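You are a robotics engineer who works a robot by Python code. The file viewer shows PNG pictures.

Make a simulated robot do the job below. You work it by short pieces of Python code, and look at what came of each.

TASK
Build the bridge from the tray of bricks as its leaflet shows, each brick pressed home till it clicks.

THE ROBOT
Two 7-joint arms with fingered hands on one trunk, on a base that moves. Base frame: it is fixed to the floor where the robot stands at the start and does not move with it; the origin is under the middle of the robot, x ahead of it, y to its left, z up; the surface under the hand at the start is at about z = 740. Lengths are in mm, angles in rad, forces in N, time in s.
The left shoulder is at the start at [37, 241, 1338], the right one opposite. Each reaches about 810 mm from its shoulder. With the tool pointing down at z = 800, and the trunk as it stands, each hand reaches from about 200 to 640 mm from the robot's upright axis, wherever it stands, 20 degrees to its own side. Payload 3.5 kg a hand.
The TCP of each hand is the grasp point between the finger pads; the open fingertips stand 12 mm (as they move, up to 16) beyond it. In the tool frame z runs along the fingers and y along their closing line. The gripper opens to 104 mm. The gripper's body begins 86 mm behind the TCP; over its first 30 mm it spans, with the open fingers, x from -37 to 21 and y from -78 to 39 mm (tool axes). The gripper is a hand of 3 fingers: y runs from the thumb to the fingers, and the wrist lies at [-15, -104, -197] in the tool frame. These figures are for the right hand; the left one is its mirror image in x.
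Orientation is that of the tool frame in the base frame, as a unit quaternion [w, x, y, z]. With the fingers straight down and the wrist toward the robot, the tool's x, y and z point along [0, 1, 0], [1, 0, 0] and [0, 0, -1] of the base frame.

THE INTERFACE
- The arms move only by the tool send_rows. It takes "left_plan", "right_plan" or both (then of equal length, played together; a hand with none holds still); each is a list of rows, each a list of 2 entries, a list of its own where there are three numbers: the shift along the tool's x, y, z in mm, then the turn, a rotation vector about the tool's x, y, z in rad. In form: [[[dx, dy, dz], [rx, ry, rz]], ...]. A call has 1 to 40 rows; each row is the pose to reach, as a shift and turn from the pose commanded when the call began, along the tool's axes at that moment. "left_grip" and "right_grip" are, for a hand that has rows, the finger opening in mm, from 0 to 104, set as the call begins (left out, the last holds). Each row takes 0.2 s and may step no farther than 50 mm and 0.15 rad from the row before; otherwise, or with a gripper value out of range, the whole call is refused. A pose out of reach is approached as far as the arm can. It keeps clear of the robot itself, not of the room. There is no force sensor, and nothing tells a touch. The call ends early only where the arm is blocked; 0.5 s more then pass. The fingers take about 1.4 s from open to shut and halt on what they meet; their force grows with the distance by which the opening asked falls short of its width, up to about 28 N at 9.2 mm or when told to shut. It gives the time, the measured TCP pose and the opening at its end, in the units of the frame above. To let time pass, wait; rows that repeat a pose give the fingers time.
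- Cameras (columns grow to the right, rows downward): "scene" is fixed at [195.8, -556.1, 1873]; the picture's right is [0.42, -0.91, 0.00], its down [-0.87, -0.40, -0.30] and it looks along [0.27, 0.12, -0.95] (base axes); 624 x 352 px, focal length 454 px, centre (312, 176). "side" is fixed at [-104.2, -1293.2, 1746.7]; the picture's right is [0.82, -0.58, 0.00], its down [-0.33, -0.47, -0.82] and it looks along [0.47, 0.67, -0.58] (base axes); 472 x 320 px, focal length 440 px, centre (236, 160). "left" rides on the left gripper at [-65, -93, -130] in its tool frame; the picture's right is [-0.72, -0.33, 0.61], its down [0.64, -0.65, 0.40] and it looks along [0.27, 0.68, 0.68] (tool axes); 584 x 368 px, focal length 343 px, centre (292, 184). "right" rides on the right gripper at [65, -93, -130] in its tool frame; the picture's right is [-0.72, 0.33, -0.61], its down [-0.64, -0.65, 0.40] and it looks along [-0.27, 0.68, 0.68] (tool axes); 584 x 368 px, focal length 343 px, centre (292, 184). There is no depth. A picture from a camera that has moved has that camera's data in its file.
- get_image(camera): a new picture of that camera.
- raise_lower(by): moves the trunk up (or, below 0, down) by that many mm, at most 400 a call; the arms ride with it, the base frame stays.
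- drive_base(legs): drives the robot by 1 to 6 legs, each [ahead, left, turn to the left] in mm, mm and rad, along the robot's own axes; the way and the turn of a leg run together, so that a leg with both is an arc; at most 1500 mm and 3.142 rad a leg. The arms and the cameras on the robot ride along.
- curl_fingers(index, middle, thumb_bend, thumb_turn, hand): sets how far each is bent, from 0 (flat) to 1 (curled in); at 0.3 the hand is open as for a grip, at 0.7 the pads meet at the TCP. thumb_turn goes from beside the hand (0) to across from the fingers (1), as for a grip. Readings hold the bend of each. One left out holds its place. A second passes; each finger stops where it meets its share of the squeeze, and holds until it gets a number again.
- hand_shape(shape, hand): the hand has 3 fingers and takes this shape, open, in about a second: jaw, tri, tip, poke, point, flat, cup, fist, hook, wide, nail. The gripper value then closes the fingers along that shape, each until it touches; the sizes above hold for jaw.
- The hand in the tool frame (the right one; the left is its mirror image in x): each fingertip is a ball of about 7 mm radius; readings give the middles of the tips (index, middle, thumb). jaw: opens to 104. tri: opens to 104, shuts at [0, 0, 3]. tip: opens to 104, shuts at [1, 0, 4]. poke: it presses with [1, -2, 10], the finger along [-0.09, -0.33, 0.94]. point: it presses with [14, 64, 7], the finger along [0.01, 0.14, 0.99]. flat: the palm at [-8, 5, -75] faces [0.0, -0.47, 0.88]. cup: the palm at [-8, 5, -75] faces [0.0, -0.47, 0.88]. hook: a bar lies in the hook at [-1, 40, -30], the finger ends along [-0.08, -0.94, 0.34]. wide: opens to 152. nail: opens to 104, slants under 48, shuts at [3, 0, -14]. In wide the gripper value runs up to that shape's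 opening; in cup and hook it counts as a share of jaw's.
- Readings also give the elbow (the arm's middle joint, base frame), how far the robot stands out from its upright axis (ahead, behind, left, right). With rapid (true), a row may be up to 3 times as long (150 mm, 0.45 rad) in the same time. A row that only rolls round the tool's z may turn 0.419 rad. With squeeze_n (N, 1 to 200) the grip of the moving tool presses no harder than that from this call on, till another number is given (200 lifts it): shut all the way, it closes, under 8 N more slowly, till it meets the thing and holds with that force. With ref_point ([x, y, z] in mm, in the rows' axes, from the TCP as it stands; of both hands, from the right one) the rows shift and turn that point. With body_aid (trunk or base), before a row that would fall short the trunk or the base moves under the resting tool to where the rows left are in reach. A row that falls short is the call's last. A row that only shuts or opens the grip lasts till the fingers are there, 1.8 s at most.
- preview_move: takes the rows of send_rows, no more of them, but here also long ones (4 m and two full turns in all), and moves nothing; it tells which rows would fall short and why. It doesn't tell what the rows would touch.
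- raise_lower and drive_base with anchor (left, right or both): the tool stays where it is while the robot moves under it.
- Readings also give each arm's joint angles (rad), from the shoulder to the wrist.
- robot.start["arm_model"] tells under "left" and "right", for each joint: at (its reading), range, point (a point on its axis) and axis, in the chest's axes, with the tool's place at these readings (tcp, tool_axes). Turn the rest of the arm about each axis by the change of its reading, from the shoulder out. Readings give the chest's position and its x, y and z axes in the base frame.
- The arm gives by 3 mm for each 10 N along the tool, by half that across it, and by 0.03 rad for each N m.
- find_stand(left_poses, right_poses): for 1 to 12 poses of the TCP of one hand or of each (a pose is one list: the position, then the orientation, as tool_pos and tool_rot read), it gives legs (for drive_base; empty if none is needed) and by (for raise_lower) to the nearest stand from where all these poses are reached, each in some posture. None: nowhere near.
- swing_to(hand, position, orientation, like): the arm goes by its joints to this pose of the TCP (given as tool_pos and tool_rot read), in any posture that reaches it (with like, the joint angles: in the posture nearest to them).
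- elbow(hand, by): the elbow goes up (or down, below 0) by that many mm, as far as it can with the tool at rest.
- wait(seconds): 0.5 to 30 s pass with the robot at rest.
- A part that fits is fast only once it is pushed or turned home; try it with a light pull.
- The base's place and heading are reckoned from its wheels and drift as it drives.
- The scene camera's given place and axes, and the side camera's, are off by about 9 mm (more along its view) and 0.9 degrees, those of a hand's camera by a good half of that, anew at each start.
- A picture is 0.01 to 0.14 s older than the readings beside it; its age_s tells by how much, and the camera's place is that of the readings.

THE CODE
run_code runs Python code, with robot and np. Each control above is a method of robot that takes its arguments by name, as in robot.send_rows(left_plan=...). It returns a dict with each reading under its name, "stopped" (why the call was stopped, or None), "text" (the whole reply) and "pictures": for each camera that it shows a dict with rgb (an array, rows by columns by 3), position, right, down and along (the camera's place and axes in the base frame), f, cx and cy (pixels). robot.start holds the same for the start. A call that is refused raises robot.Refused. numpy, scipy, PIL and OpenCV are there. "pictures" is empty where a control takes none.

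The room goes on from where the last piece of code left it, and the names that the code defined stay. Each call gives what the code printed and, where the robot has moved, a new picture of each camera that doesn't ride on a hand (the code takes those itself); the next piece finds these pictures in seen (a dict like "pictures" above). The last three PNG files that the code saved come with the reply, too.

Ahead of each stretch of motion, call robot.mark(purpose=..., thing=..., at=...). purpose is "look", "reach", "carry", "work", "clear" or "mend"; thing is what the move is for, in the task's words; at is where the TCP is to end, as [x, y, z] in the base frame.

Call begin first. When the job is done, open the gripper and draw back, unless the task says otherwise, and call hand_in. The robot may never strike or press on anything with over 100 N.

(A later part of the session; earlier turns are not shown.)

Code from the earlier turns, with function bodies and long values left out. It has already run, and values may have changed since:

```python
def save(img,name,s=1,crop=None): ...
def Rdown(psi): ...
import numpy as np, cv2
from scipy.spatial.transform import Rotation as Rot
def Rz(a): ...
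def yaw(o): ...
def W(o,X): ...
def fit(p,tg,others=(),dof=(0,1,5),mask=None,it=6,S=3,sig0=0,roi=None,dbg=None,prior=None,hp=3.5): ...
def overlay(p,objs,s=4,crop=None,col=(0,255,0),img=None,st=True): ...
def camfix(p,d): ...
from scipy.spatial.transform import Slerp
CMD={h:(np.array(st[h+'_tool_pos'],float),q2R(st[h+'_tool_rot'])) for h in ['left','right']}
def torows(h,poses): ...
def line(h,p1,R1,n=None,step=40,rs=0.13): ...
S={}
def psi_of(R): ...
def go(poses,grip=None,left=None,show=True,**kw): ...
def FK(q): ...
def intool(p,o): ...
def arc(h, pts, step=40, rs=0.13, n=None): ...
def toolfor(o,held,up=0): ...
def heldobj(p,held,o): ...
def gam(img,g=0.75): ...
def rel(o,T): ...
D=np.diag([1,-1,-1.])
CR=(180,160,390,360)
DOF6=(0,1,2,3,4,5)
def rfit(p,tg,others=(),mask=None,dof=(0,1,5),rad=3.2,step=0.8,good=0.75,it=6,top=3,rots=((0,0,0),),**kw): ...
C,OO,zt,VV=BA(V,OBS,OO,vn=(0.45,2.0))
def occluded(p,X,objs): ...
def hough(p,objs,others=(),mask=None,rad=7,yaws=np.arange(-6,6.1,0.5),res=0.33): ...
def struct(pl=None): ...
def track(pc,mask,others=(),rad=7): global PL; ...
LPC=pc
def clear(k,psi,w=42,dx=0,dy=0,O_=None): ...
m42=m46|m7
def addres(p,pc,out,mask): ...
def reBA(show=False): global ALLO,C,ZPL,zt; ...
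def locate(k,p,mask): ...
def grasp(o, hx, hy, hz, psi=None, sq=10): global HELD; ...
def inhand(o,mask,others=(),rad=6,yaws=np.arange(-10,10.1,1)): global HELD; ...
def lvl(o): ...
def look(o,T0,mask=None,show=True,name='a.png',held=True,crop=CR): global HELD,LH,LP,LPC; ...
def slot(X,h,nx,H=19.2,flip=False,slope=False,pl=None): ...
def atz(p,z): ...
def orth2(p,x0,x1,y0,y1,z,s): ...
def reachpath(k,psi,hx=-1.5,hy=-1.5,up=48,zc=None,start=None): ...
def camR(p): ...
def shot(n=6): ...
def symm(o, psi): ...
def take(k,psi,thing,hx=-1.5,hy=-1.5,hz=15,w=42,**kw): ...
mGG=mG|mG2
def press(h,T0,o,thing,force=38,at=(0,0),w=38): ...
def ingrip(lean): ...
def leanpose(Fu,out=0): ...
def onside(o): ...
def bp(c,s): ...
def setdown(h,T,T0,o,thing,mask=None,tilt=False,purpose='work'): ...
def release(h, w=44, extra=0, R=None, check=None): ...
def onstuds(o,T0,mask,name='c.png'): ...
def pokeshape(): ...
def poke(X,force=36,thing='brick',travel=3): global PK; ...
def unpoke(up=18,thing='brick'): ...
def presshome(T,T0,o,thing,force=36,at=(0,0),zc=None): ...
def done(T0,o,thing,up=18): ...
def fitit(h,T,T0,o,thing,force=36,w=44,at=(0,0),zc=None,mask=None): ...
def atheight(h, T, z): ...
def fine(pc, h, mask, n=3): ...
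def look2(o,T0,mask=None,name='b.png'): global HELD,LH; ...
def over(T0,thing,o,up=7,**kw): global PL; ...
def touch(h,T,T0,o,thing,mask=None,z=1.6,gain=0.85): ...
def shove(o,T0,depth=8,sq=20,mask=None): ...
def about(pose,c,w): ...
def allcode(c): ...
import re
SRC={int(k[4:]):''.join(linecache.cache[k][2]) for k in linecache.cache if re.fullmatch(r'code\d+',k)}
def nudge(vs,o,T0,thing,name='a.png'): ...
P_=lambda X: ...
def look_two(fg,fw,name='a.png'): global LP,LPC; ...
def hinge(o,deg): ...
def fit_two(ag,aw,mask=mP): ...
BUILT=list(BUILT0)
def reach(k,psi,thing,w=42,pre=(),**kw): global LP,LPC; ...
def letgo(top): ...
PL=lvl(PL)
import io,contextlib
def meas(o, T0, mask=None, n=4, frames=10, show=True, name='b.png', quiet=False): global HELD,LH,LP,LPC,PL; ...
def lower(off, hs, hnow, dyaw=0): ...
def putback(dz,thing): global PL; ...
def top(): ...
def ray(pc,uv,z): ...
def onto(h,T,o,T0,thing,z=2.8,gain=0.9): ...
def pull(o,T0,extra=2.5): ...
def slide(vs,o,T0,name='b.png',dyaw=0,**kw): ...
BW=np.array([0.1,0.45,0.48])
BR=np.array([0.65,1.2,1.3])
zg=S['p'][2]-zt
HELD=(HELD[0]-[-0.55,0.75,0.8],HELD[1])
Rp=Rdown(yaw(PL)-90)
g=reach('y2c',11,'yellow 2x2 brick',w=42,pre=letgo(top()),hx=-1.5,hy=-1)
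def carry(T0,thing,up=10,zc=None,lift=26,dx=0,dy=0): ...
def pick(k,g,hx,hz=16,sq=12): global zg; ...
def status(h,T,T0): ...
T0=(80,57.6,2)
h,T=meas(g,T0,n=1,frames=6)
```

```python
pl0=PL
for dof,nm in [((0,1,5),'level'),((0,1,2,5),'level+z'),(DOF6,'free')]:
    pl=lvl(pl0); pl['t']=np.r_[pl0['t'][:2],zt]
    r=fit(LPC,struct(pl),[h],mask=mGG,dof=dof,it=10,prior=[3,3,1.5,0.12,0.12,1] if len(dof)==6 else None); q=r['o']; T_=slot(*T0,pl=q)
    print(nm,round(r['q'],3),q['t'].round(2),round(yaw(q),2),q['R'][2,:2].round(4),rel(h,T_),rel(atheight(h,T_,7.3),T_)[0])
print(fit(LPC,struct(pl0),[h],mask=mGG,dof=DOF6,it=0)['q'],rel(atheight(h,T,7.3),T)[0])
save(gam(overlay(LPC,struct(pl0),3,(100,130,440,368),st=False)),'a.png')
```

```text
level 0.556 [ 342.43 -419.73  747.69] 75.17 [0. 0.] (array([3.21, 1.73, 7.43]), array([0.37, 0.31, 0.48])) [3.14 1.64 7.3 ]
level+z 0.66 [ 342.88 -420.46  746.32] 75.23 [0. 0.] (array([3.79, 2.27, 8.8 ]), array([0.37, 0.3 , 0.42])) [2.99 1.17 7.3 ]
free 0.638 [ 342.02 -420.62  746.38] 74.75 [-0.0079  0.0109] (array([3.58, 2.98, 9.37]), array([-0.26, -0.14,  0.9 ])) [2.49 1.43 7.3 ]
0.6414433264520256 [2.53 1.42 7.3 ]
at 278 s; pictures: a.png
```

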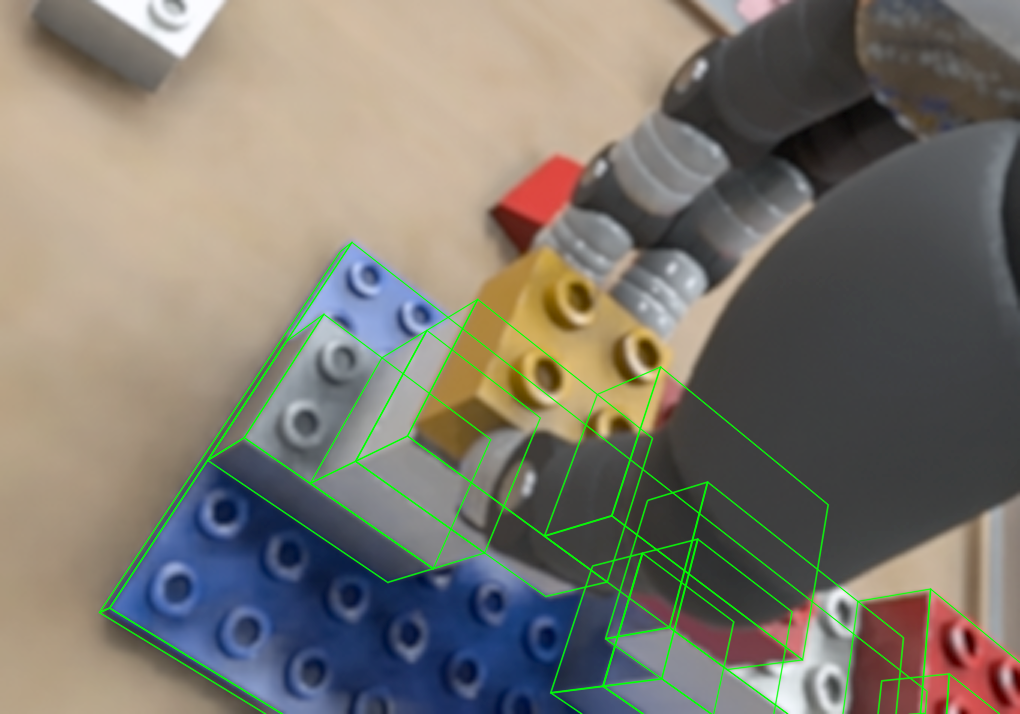

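```python
def src(n):
    last=None
    for i in sorted(SRC):
        for m in re.finditer(r"def %s\(.*?(?=\n\S|\Z)"%n,SRC[i],re.S): last=(i,m.group(0))
    print('#',last[0]); print(last[1])
for n in ['fit','fine','rfit','hough','lvl','heldobj','intool','toolfor']: src(n)
```

```text
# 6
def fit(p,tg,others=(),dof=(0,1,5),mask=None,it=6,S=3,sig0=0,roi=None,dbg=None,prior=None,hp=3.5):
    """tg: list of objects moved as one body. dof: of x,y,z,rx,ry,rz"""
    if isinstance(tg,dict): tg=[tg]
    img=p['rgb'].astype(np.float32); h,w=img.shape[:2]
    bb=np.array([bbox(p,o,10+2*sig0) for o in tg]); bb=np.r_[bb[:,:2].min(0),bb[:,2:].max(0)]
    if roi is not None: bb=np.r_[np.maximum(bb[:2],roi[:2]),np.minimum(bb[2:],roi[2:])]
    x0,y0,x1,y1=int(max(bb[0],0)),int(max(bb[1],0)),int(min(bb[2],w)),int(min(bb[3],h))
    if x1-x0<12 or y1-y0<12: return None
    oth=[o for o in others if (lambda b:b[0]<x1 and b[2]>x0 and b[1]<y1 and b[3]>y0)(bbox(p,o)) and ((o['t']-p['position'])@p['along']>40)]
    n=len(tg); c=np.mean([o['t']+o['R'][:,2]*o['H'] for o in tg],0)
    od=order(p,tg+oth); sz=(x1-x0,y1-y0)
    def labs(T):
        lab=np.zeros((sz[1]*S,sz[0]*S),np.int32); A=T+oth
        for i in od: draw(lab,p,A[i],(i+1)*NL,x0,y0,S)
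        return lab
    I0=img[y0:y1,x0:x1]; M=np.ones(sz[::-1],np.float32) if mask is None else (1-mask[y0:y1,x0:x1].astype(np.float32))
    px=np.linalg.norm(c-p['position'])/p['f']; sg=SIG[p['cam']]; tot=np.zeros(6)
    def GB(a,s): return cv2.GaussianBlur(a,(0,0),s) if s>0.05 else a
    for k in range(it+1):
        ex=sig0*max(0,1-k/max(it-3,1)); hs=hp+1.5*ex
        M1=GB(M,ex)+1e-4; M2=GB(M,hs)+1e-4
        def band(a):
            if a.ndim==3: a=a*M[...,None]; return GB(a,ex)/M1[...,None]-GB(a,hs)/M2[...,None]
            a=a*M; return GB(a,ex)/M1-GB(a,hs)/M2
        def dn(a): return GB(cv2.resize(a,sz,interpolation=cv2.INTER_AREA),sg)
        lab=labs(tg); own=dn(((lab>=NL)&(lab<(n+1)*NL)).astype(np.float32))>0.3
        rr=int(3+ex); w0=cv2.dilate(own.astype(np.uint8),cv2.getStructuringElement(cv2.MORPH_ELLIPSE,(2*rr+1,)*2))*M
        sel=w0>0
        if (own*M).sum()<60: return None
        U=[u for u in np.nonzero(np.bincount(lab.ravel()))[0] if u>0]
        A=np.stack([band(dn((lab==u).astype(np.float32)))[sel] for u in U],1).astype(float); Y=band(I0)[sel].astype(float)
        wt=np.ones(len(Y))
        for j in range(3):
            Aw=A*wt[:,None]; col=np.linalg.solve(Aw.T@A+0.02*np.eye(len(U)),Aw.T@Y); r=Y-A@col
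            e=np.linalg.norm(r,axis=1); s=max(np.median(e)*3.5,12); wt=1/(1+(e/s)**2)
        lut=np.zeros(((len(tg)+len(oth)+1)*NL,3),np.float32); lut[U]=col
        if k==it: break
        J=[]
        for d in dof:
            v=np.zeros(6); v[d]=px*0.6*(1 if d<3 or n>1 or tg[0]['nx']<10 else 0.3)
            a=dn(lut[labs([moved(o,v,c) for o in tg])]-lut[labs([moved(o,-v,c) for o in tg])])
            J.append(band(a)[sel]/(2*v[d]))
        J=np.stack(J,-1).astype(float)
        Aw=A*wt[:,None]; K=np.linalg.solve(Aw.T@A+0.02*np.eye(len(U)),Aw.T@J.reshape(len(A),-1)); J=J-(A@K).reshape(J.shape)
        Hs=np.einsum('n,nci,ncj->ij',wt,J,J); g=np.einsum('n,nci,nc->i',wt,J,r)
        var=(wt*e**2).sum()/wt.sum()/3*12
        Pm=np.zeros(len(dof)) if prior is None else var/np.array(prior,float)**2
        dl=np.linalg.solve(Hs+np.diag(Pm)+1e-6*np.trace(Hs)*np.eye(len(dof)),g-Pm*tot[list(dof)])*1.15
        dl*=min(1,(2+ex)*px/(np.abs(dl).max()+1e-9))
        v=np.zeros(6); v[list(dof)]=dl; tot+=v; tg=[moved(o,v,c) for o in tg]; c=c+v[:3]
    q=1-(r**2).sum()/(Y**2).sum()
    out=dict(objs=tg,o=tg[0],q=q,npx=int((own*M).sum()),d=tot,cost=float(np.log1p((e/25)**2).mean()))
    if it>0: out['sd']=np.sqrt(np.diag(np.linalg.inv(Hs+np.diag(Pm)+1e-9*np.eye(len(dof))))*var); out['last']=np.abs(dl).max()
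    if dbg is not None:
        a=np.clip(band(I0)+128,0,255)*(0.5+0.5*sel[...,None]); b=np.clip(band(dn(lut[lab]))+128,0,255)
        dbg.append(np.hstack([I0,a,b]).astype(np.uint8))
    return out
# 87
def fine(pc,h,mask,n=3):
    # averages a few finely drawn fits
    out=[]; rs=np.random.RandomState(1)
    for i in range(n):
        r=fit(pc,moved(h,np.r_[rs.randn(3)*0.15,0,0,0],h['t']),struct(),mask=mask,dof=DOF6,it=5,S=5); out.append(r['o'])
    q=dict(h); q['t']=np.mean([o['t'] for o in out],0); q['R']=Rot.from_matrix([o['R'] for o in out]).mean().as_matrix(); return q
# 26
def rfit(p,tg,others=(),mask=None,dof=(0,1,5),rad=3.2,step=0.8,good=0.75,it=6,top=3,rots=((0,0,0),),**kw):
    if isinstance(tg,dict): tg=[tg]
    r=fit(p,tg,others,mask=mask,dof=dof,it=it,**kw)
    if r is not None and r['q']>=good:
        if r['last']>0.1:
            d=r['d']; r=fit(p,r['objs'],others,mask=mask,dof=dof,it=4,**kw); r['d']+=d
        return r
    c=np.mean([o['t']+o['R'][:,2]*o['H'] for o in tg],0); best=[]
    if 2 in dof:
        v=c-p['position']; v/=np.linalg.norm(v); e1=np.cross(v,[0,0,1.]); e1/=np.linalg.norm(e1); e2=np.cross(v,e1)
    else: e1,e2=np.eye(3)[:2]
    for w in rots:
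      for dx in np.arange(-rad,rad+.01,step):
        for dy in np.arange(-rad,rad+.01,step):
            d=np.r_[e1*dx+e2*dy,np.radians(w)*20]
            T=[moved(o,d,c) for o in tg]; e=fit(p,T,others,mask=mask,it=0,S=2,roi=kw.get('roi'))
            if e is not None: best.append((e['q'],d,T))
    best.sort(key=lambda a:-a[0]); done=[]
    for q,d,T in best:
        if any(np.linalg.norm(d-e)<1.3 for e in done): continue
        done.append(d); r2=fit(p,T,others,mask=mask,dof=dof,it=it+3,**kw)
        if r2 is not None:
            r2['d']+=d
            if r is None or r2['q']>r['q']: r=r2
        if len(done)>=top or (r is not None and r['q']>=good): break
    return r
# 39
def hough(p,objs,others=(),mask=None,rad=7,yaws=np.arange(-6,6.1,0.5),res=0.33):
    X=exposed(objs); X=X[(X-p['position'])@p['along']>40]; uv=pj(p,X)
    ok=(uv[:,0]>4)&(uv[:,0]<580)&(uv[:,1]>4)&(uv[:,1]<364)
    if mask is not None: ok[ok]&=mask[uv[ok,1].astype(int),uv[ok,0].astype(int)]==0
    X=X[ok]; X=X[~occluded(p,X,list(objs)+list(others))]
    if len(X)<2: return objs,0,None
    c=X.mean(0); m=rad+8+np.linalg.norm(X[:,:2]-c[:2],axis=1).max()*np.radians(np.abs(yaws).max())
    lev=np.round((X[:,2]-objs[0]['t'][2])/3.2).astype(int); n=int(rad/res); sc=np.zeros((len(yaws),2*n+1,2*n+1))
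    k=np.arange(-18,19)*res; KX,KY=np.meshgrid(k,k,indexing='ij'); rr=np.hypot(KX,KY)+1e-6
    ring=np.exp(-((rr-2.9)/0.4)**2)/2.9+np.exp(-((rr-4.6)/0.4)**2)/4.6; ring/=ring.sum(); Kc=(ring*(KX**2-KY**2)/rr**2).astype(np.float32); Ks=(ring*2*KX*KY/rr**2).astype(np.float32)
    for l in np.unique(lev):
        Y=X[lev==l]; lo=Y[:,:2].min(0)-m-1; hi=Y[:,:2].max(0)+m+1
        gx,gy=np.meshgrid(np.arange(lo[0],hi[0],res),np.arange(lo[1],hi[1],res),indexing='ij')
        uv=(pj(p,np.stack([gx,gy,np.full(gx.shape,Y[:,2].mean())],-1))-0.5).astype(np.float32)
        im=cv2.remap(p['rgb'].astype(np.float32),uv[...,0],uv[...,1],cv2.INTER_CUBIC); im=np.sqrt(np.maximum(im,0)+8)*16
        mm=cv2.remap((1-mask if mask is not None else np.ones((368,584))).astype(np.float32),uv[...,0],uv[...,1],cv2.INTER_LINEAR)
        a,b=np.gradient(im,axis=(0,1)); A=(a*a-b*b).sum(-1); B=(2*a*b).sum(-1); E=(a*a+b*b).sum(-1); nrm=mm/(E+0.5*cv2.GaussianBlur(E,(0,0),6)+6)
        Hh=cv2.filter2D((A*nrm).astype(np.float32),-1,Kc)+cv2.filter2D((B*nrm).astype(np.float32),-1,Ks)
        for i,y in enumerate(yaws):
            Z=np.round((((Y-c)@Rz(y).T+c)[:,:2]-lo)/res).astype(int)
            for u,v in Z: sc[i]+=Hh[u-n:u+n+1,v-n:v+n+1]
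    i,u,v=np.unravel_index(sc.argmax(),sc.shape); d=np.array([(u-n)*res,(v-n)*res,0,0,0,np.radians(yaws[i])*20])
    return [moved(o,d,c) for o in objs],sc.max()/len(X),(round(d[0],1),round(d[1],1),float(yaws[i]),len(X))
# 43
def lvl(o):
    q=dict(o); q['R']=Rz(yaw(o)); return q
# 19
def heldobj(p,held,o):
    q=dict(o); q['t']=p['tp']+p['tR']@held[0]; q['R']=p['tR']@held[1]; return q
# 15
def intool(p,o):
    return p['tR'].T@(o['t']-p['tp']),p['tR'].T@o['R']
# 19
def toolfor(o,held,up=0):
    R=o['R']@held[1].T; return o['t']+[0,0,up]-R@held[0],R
at 278 s; pictures: none, as the robot has not moved
```

```python
def meas(o,T0,mask=None,n=1,frames=6,show=True,name='b.png',quiet=True):
    global PL,HELD,LP,LPC,LH
    mask=mGG if mask is None else mask
    p=shot(frames); pc=camfix(p,C['right'])
    with contextlib.redirect_stdout(io.StringIO()):
        hh=heldobj(p,HELD,o); ob,sc,d=hough(pc,[hh],[],mask,rad=5,yaws=np.arange(-6,6.1,1)); h=rfit(pc,ob,struct(),mask=mask,dof=DOF6,it=6,rad=1.6,good=0.62)['o']
        rp=track(pc,mask,[h])
        rp=fit(pc,struct(),[h],mask=mask,dof=DOF6,it=5,prior=[3,3,1.5,0.12,0.12,1]); PL=rp['o']
        rl=fit(pc,struct(lvl(PL)),[h],mask=mask,dof=(0,1,2,5),it=6)
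        r=fit(pc,h,struct(),mask=mask,dof=DOF6,it=6); h=fine(pc,r['o'],mask); HELD=intool(p,h)
    T=slot(*T0); TL=slot(*T0,pl=rl['o']); LP,LPC,LH=p,pc,h
    print('q',round(r['q'],2),round(rp['q'],2),'rel',rel(h,T),'at0',rel(atheight(h,T,0),T)[0][:2],'| level plate q',round(rl['q'],2),rel(h,TL),'at0',rel(atheight(h,TL,0),TL)[0][:2])
    print('hand z',S['p'][2].round(2),'in hand',HELD[0].round(2),'err tool',(S['R'].T@(S['p']-CMD['right'][0])).round(1),'plate',PL['t'].round(1),round(yaw(PL),2),PL['R'][2,:2].round(4))
    if show:
        img=overlay(pc,[h],4,CR); img=overlay(pc,[T],4,CR,col=(255,255,0),img=img,st=False); save(gam(img),name)
    return h,T
robot.mark(purpose='work',thing='yellow 2x2 brick',at=(S['p']-Rz(yaw(PL))@[2.8,1.2,7.3]).tolist())
go(lower([1.6,0.7],[6.6],7.4,dyaw=-0.3)+lower([2.8,1.2],[5.6,4.3,3.0],7.4,dyaw=-0.6))
h,T=meas(g,T0); status(h,T,T0)
```

```text
t 279.6 stop None p [ 365.2 -339.2  832.1] err [-0.2  0.7  0.1] rot err(mrad) [-4.8 -3.6  6.9] psi -15.53 w 28.5 tips [[6.8, 19.9, 3.5], [-11.2, 21.4, 2.8], [0.1, -21.1, 3.1]]
q 0.86 0.65 rel (array([ 1.02, -0.82,  3.16]), array([-0.84, -0.14,  0.41])) at0 [-0.68 -3.17] | level plate q 0.66 (array([ 1.07, -1.22,  2.83]), array([-0.43,  0.1 ,  0.12])) at0 [-0.47 -3.29]
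hand z 832.56 in hand [-2.16  0.93 17.76] err tool [ 0.8  0.3 -0.6] plate [ 343.6 -419.7  748. ] 74.75 [-0.0042  0.007 ]
kin 4.07 at0 [-0.68 -3.17  0.  ] at4.1 [ 1.52 -0.12  4.1 ] plate tilt [-0.0042  0.007 ]
at 280 s; pictures: scene, side, b.png
```

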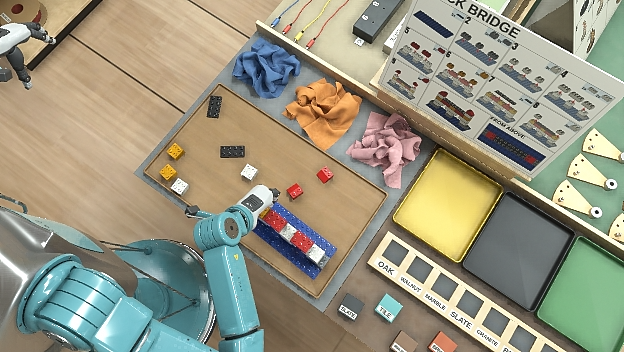

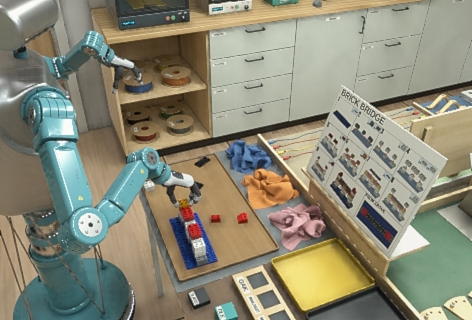

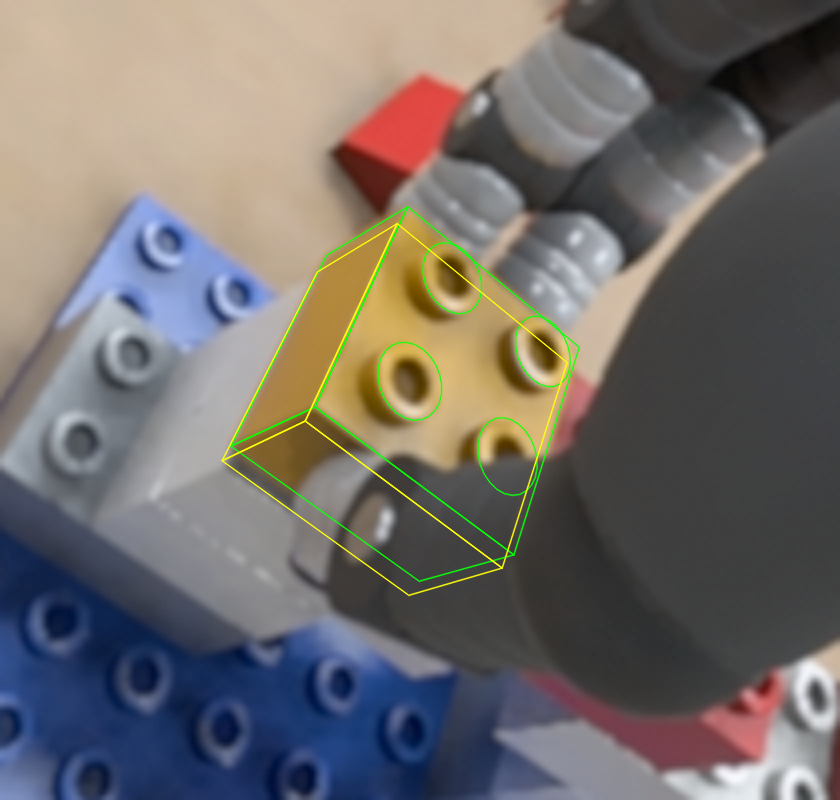

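```python
h,T=slide([(-1.0,0,0),(-1.7,0,-0.3)],g,T0); status(h,T,T0)
```

```text
t 280.5 stop None p [ 363.4 -340.5  832. ] err [-1.5  1.1  0.3] rot err(mrad) [-3.2 -2.4  6.9] psi -15.53 w 28.4 tips [[6.8, 19.9, 3.5], [-11.2, 21.4, 2.8], [0.1, -21.1, 3.1]]
q 0.83 0.62 rel (array([-0.88,  0.21,  3.94]), array([-0.75, -0.36,  0.51])) at0 [-2.97 -2.72] | level plate q 0.64 (array([-0.72, -0.4 ,  3.33]), array([-0.22,  0.11,  0.06])) at0 [-2.53 -2.83]
hand z 831.59 in hand [-1.84  0.4  17.14] err tool [-1.5 -0.9  0.1] plate [ 342.3 -421.5  747.2] 74.76 [-0.0082  0.0093]
hand step [-4.05  1.18 -0.97] plate step [-2.11  0.82 -0.83] brick on plate [-1.9   1.03  0.78] at 3.65: [-1.03 -0.    3.65] at 0: [-2.97 -2.72  0.  ] was [-0.68 -3.17  0.  ]
kin 3.1 at0 [-2.97 -2.72  0.  ] at4.1 [-0.79  0.33  4.1 ] plate tilt [-0.0082  0.0093]
at 280 s; pictures: scene, side, b.png
```

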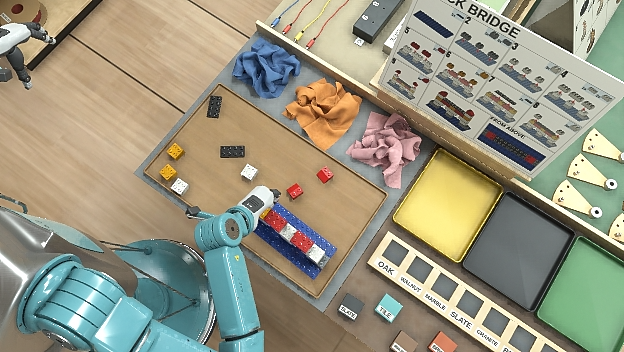

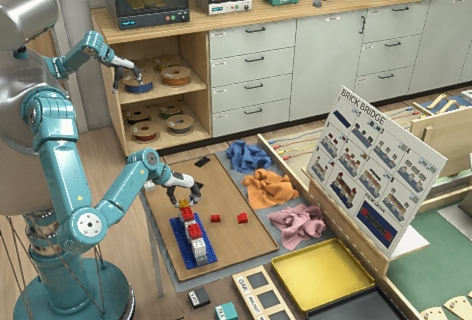

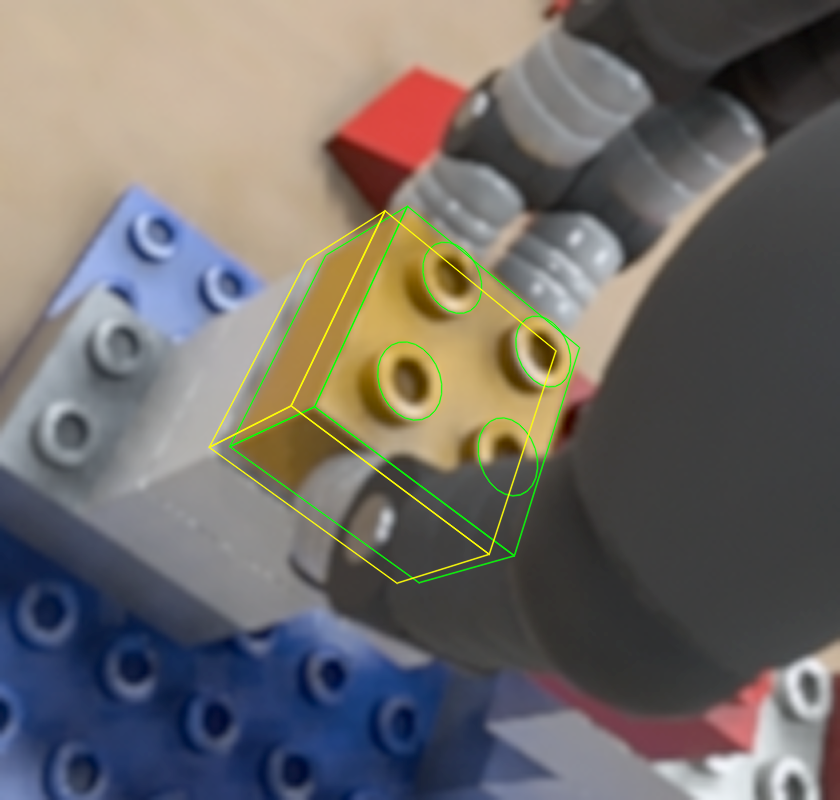

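```python
h,T=slide([(0.2,-0.35,-0.5),(0.25,-0.3,-2.6),(0.25,-0.1,-5.2)],g,T0,squeeze_n=14)
```

```text
t 281.3 stop None p [ 365.1 -341.2  828.7] err [0.  0.2 2.2] rot err(mrad) [-6.4 -4.8  6.9] psi -15.53 w 26.6 tips [[6.8, 19.9, 3.5], [-11.2, 21.4, 2.8], [0.1, -21.1, 3.1]]
q 0.83 0.66 rel (array([-0.39,  1.47,  3.88]), array([1.2 , 2.43, 0.63])) at0 [-2.47 -1.46] | level plate q 0.68 (array([-0.16,  0.79,  3.25]), array([1.78, 2.96, 0.13])) at0 [-1.95 -1.6 ]
hand z 829.48 in hand [-1.69 -1.69 14.75] err tool [-0.4 -1.5 -3. ] plate [ 341.1 -420.2  747.6] 74.63 [-0.0094  0.0099]
hand step [ 1.4   0.52 -2.11] plate step [0.97 1.55 0.41] brick on plate [ 0.49  1.26 -0.06] at 3.65: [-0.51  1.29  3.65] at 0: [-2.47 -1.46  0.  ] was [-2.97 -2.72  0.  ]
at 282 s; pictures: scene, side, b.png
```

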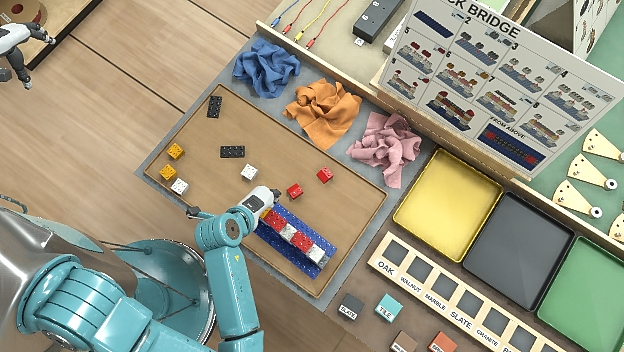

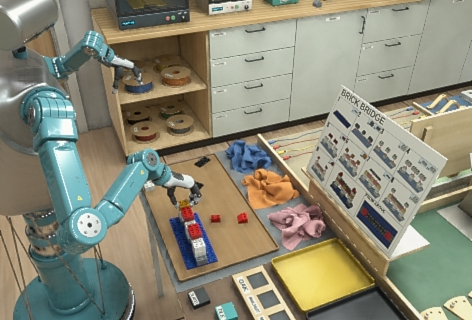

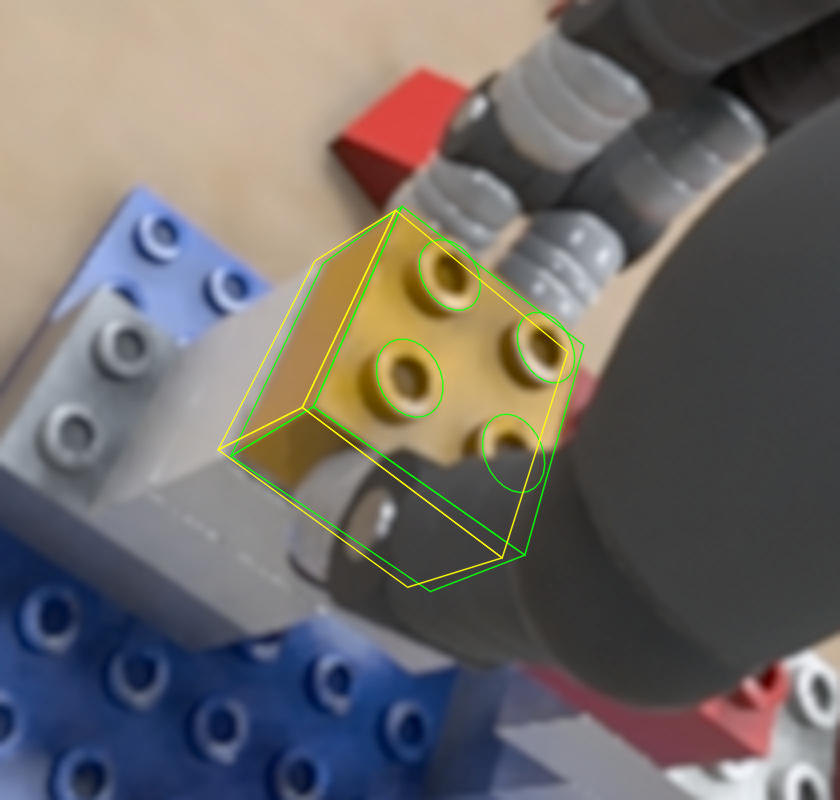

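```python
h,T=slide([(0,-0.2,-1.5),(-0.2,-0.3,-3.5),(-0.3,-0.2,-6)],g,T0,squeeze_n=24)
```

```text
t 283.8 stop None p [ 363.8 -340.7  826.1] err [-1.4  1.   5.6] rot err(mrad) [-5.6 -9.2  6.9] psi -15.53 w 24.4 tips [[6.9, 18.9, 4.0], [-11.5, 20.0, 3.2], [0.1, -21.1, 3.1]]
q 0.85 0.66 rel (array([-1.26, -0.69, -0.41]), array([-1.14,  2.15,  1.1 ])) at0 [-1.04 -0.37] | level plate q 0.68 (array([-1.12, -1.31, -1.07]), array([-0.56,  2.68,  0.61])) at0 [-0.53 -0.52]
hand z 826.39 in hand [-2.48  0.14 16.23] err tool [ 0.6 -0.3 -5.9] plate [ 342.5 -419.7  747.3] 74.7 [-0.0092  0.0099]
hand step [ 0.67 -1.36 -3.09] plate step [ 0.81 -1.23 -0.26] brick on plate [-0.87 -2.16 -4.29] at 3.65: [0.92 2.4  3.65] at 0: [-1.04 -0.37 -0.  ] was [-2.47 -1.46  0.  ]
at 284 s; pictures: scene, side, b.png
```

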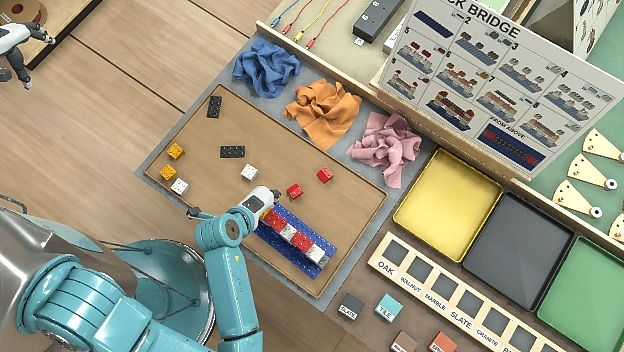

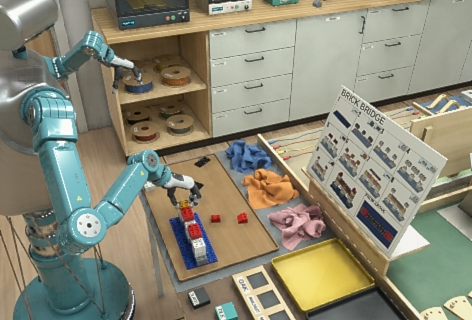

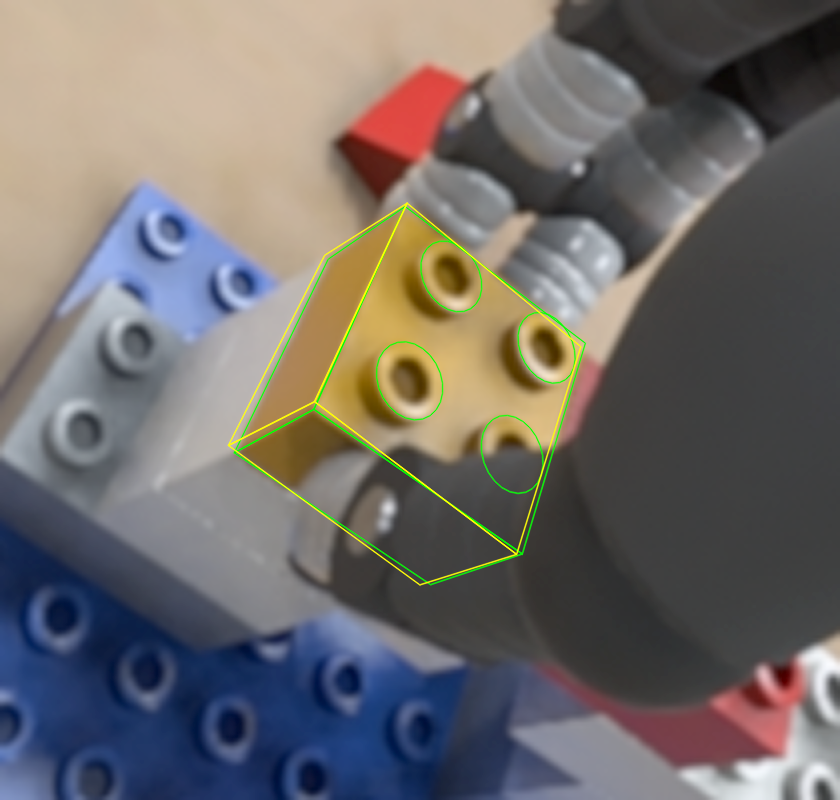

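```python
h,T=slide([(-0.3,0.1,-1.5),(-0.7,0.3,-4),(-1.0,0.5,-6.8)],g,T0,squeeze_n=28)
```

```text
t 286.2 stop None p [ 366.1 -341.5  823.9] err [ 1.6  1.  10.2] rot err(mrad) [ -3.6 -15.2   4.1] psi -15.69 w 24.4 tips [[6.5, 19.7, 4.4], [-11.5, 20.0, 3.2], [0.1, -21.1, 3.1]]
q 0.84 0.67 rel (array([-1.27, -1.18, -1.3 ]), array([-1.39,  0.29,  0.74])) at0 [-0.55 -0.18] | level plate q 0.68 (array([-1.18, -1.64, -1.85]), array([-0.96,  0.71,  0.37])) at0 [-0.14 -0.24]
hand z 824.71 in hand [-2.57  0.09 14.8 ] err tool [  1.9  -0.6 -11. ] plate [ 341.5 -419.1  747.8] 74.87 [-0.0073  0.0074]
hand step [ 0.28  0.98 -1.68] plate step [0.37 1.07 0.47] brick on plate [-0.01 -0.49 -0.89] at 3.65: [1.46 2.62 3.65] at 0: [-0.55 -0.18  0.  ] was [-1.04 -0.37 -0.  ]
at 286 s; pictures: scene, side, b.png
```

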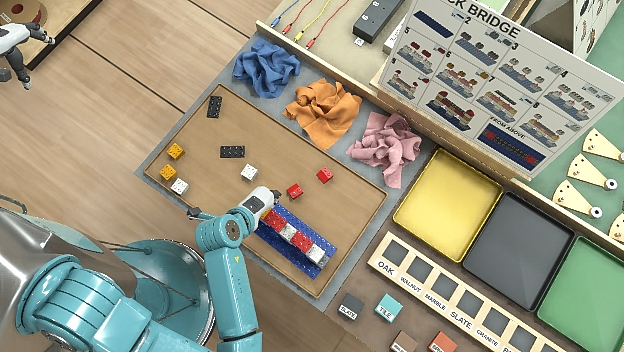

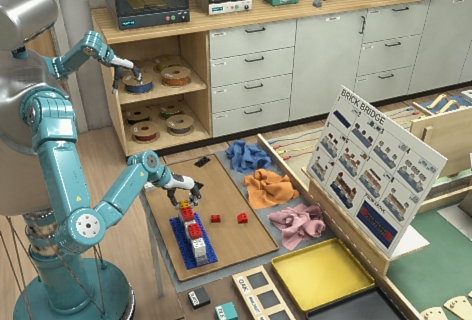

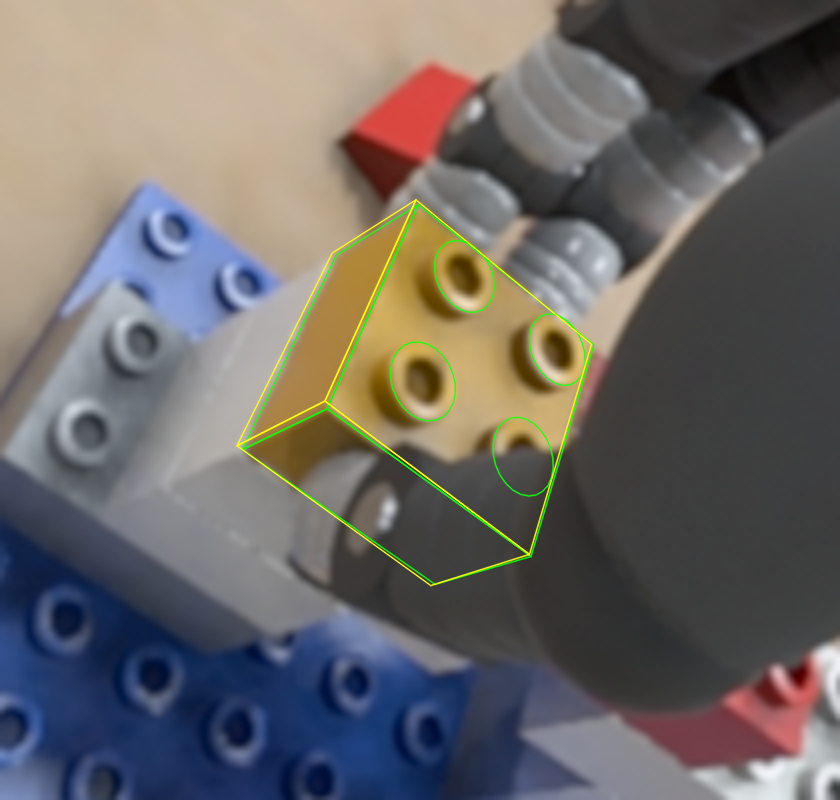

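```python
def pull(o,T0,extra=2.2,dx=0):
    e=S['p'][2]-CMD['right'][0][2]; z=e+1.8+extra
    h,T=slide([(dx*0.35,-0.2,z*0.35),(dx*0.7,-0.5,z*0.7),(dx,-0.6,z*0.9),(dx,-0.6,z)],o,T0,squeeze_n=14)
    lift=W(PL,[T0[0],0,0])[2]-zt; print('plate lifted here',round(lift,1),PL['R'][2].round(3)); return h,T,lift
h,T,lf=pull(g,T0,dx=1.2)
for k,ps in (('y2a',(-17,73)),('y2b',(-20,70))):
    for psi in ps:
        o=symm(OO[k],psi); print(k,psi,round(yaw(o),1),clear(k,psi,42))
        Rg=Rdown(psi); tgt=np.r_[o['t'][:2],zt]-Rg@[-1,-1,15.5]
        mid=(atz((CMD['right'][0]+tgt)/2,860),Slerp([0,1],Rot.from_matrix([CMD['right'][1],Rg]))(0.5).as_matrix())
        pv=robot.preview_move(right_plan=torows('right',arc('right',[mid,(tgt+[0,0,35],Rg),(tgt,Rg)]))); print(pv['text'].split('\n')[0][:300])
```

```text
t 287.5 stop None p [ 364.2 -341.2  827.9] err [-1.1  0.3 -0.8] rot err(mrad) [-0.4 -2.8  1.3] psi -15.85 w 26.2 tips [[6.5, 19.7, 4.4], [-11.0, 21.5, 2.5], [-0.9, -20.6, 3.0]]
q 0.85 0.64 rel (array([-1.39, -0.97, -1.23]), array([-1.21,  0.28,  0.87])) at0 [-0.69 -0.04] | level plate q 0.64 (array([-1.54, -1.31, -1.03]), array([-0.52,  0.04,  0.64])) at0 [-0.96 -0.56]
hand z 828.59 in hand [-2.93  0.29 16.21] err tool [-0.1 -2.   0.1] plate [ 341.  -419.2  749.3] 74.97 [0.0041 0.012 ]
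hand step [-0.72  0.54  3.88] plate step [-0.24  0.47  1.5 ] brick on plate [-0.12  0.21  0.07] at 3.65: [1.37 2.69 3.65] at 0: [-0.69 -0.04 -0.  ] was [-0.55 -0.18  0.  ]
plate lifted here 1.9 [0.004 0.012 1.   ]
y2a -17 73.6 {'t:y2b': 3.1}
every row is in reach
y2a 73 163.6 {}
every row is in reach
y2b -20 70.0 {'i:y2a': -0.5}
every row is in reach
y2b 70 160.0 {'t:w2e': -6.6}
every row is in reach
at 287 s; pictures: scene, side, b.png
```

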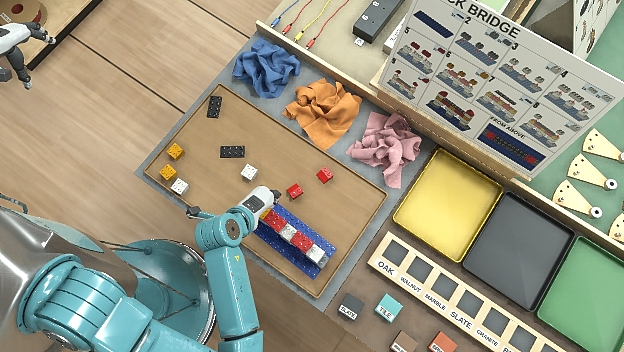

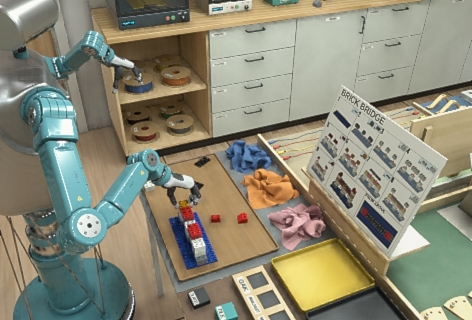

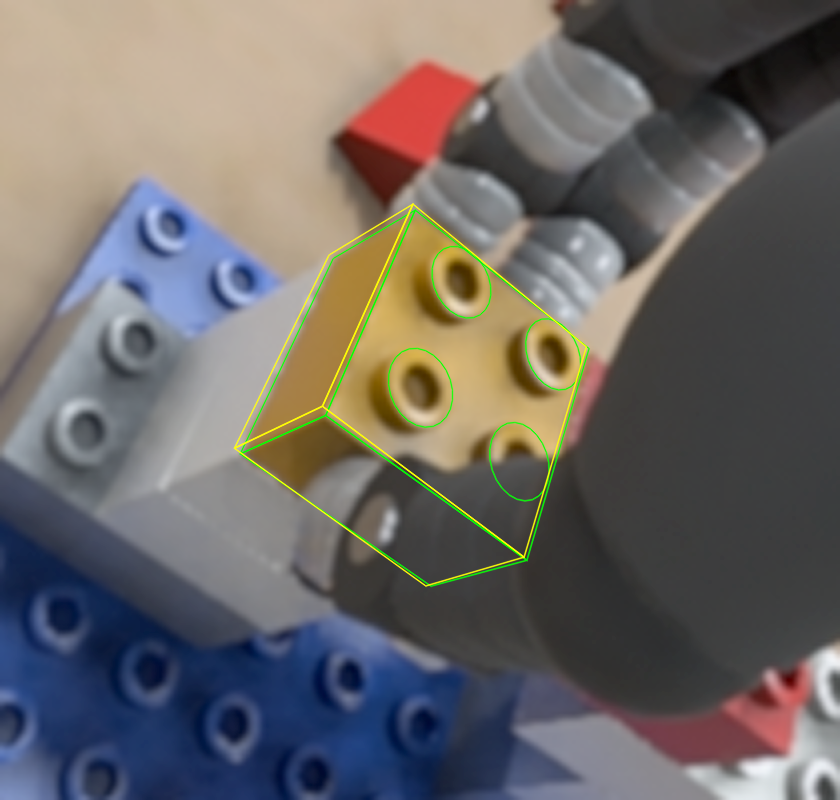

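```python
putback(2.0,'yellow 2x2 brick'); BUILT.append(T0)
go(letgo(top()),grip=42)
def survey(mask,slots,name='b.png',crop=(60,60,440,368),s=3):
    global LP,LPC,PL
    p=shot(); pc=camfix(p,C['right']); LP,LPC=p,pc; track(pc,mask)
    for s_ in slots:
        T=slot(*s_); oth=[PL]+[slot(*x) for x in BUILT if x!=s_]
        r=fit(pc,T,oth,mask=mask,dof=DOF6,it=7,S=4)
        if r: print(s_,'q',round(r['q'],2),'px',r['npx'],rel(r['o'],T),'at0',rel(atheight(r['o'],T,0),T)[0][:2])
    save(gam(overlay(pc,[],s,crop)),name)
survey(m42,[(80,57.6,2),(40,57.6,3),(72,38.4,3),(80,19.2,2),(88,0,3),(-40,57.6,3)])
```

```text
t 288.0 stop None p [ 364.5 -340.3  827.5] err [-0.8  1.2  0.8] rot err(mrad) [-0.4 -2.8  1.3] psi -15.85 w 25.2 tips [[7.1, 18.5, 4.0], [-10.6, 20.1, 2.6], [-1.0, -22.0, 2.8]]
 t 290.1 stop None p [ 363.3 -340.7  851.9] err [-2.   0.8 -0.2] rot err(mrad) [-0.4 -2.8  1.3] psi -15.85 w 40.1 tips [[6.4, 27.9, 4.5], [-11.5, 27.1, 4.0], [0.3, -29.7, 2.8]]
plate hough 0.47 (np.float64(0.0), np.float64(0.7), 0.5, 21) q 0.72 [ 341.6 -418.4  748.3] 75.74 [ 0.003 -0.002  1.   ]
(80, 57.6, 2) q 0.88 px 2861 (array([-0.95, -1.2 , -1.68]), array([-0.57,  0.75,  0.13])) at0 [-0.17 -0.2 ]
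(40, 57.6, 3) q 0.91 px 267 (array([-0.18, -0.66, -0.76]), array([-0.56, -0.59,  0.74])) at0 [ 0.37 -0.21]
(72, 38.4, 3) q 0.69 px 1130 (array([-1.24, -1.29, -3.49]), array([3.29, 0.26, 0.19])) at0 [0.36 0.56]
(80, 19.2, 2) q 0.73 px 1093 (array([-1.01, -0.46, -0.5 ]), array([-2.64,  5.72, -2.29])) at0 [-0.82 -0.22]
(88, 0, 3) q 0.73 px 2399 (array([-0.12,  0.04,  0.89]), array([-0.95,  0.59, -0.43])) at0 [-0.39 -0.35]
(-40, 57.6, 3) q 0.75 px 1642 (array([-3.16, -0.93, -2.01]), array([ 0.7 ,  1.39, -0.73])) at0 [-0.64  0.26]
at 290 s; pictures: scene, side, b.png
```

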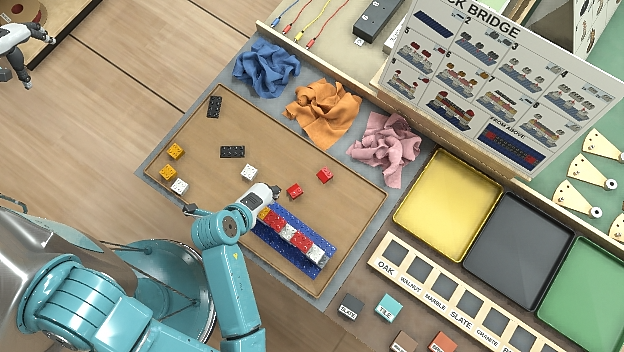

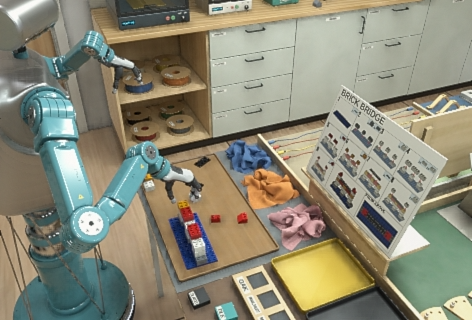

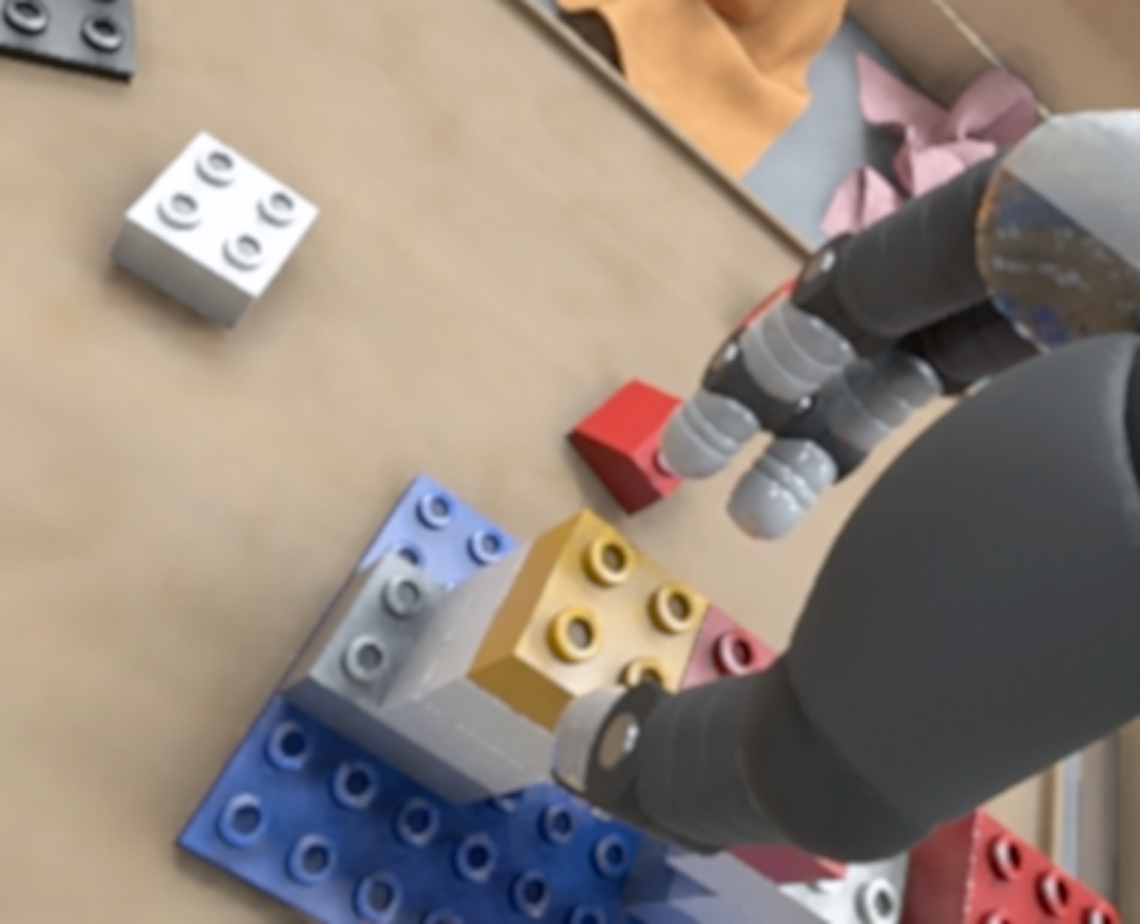

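```python
BY=np.array([1.1,1.4,1.7]); PL=lvl(PL); PL['t'][2]=zt
OO['y2a']=symm(OO['y2a'],-16.5)
g=reach('y2a',-16.5,'yellow 2x2 brick',w=40,hx=-1,hy=-1.5,zc=856)
print(g['t']-OO['y2a']['t']); OO['y2a']=g; print(clear('y2a',-16.5,39))
save(gam(overlay(LPC,[g,OO['y2b']],2)),'b.png')
```

```text
t 292.3 stop None p [426.5 -53.1 795.6] err [-1.2  0.7 -0.1] rot err(mrad) [-5.6  0.8 -0.2] psi -16.51 w 40.2 tips [[6.3, 27.3, 4.1], [-11.5, 27.1, 4.0], [-0.6, -28.3, 2.6]]
y2a hough 0.55 (np.float64(2.3), np.float64(1.3), 0.0, 3) q 0.77 [428.2 -53.  747.8] 73.7
y2a hough 0.55 (np.float64(2.3), np.float64(1.3), 0.0, 3) q 0.77 [428.1 -53.  747.9] 73.7
[2.13372232 1.31199983 0.20233131]
{'t:y2b': 5.7}
at 292 s; pictures: scene, side, b.png
```

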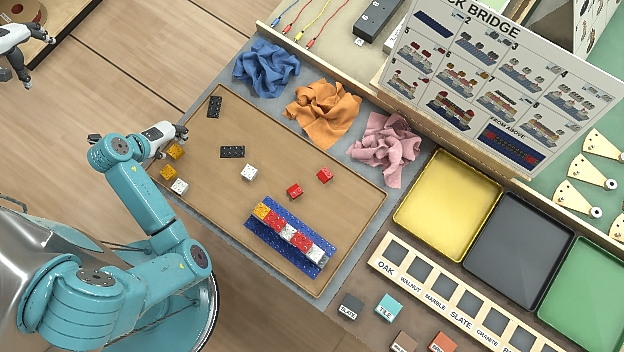

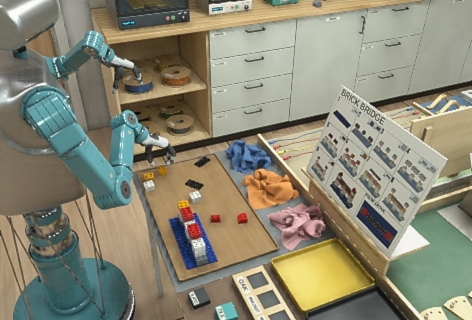

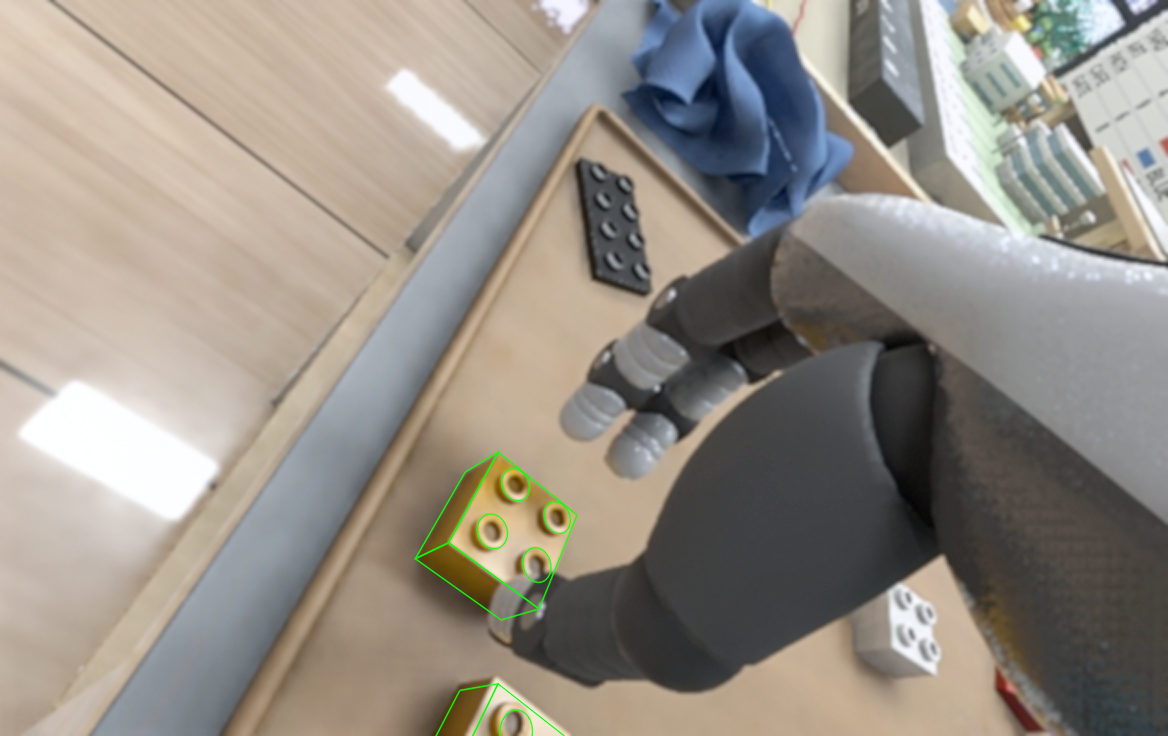

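```python
pick('y2a',g,-0.5)
T0=(0,57.6,2); BIAS=BY
HELD=(HELD[0]-[-0.5,0.7,1.0],HELD[1])
carry(T0,'yellow 2x2 brick',up=26)
h,T=meas(g,T0); status(h,T,T0)
```

```text
t 293.4 stop None p [428.5 -53.9 762.6] err [-2.5  0.3 -0.9] rot err(mrad) [-6.8  2.4 -2.8] psi -16.51 w 40.2 tips [[6.3, 27.3, 4.1], [-11.5, 27.1, 4.0], [-0.6, -28.3, 2.6]]
 t 294.5 stop None p [428.9 -53.7 763.3] err [-2.1  0.5 -0.2] rot err(mrad) [-4.   2.  -2.8] psi -16.51 w 26.2 tips [[5.7, 19.3, 4.5], [-11.5, 19.8, 3.8], [-0.2, -22.1, 3.3]]
held hough 0.43 (np.float64(1.3), np.float64(0.3), 1.0, 3) q 0.83 [ 0.53 -2.38 15.55] [ 0.  -0.5 -1. ] sd 3.6
hand over tray 16.05826179882763
 t 297.5 stop None p [ 344.  -420.1  851.9] err [-0.3  0.1 -0.3] rot err(mrad) [-5.1 -6.4  2.6] psi -15.11 w 25.4 tips [[5.6, 20.2, 4.4], [-11.5, 19.8, 3.8], [-0.2, -22.1, 3.3]]
q 0.84 0.71 rel (array([-1.62, -0.6 , 24.28]), array([ 0.02,  1.54, -0.65])) at0 [-14.59 -18.17] | level plate q 0.7 (array([-1.62, -0.54, 24.34]), array([-0.06,  1.53, -0.65])) at0 [-14.62 -18.2 ]
hand z 852.43 in hand [-0.61 -0.48 17.51] err tool [ 0.1 -1.  -0.2] plate [ 342.8 -418.7  746.6] 75.7 [ 0.0003 -0.0014]
kin 24.68 at0 [-14.59 -18.17  -0.  ] at4.1 [-12.4  -15.21   4.1 ] plate tilt [ 0.0003 -0.0014]
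at 298 s; pictures: scene, side, a.png, b.png
```

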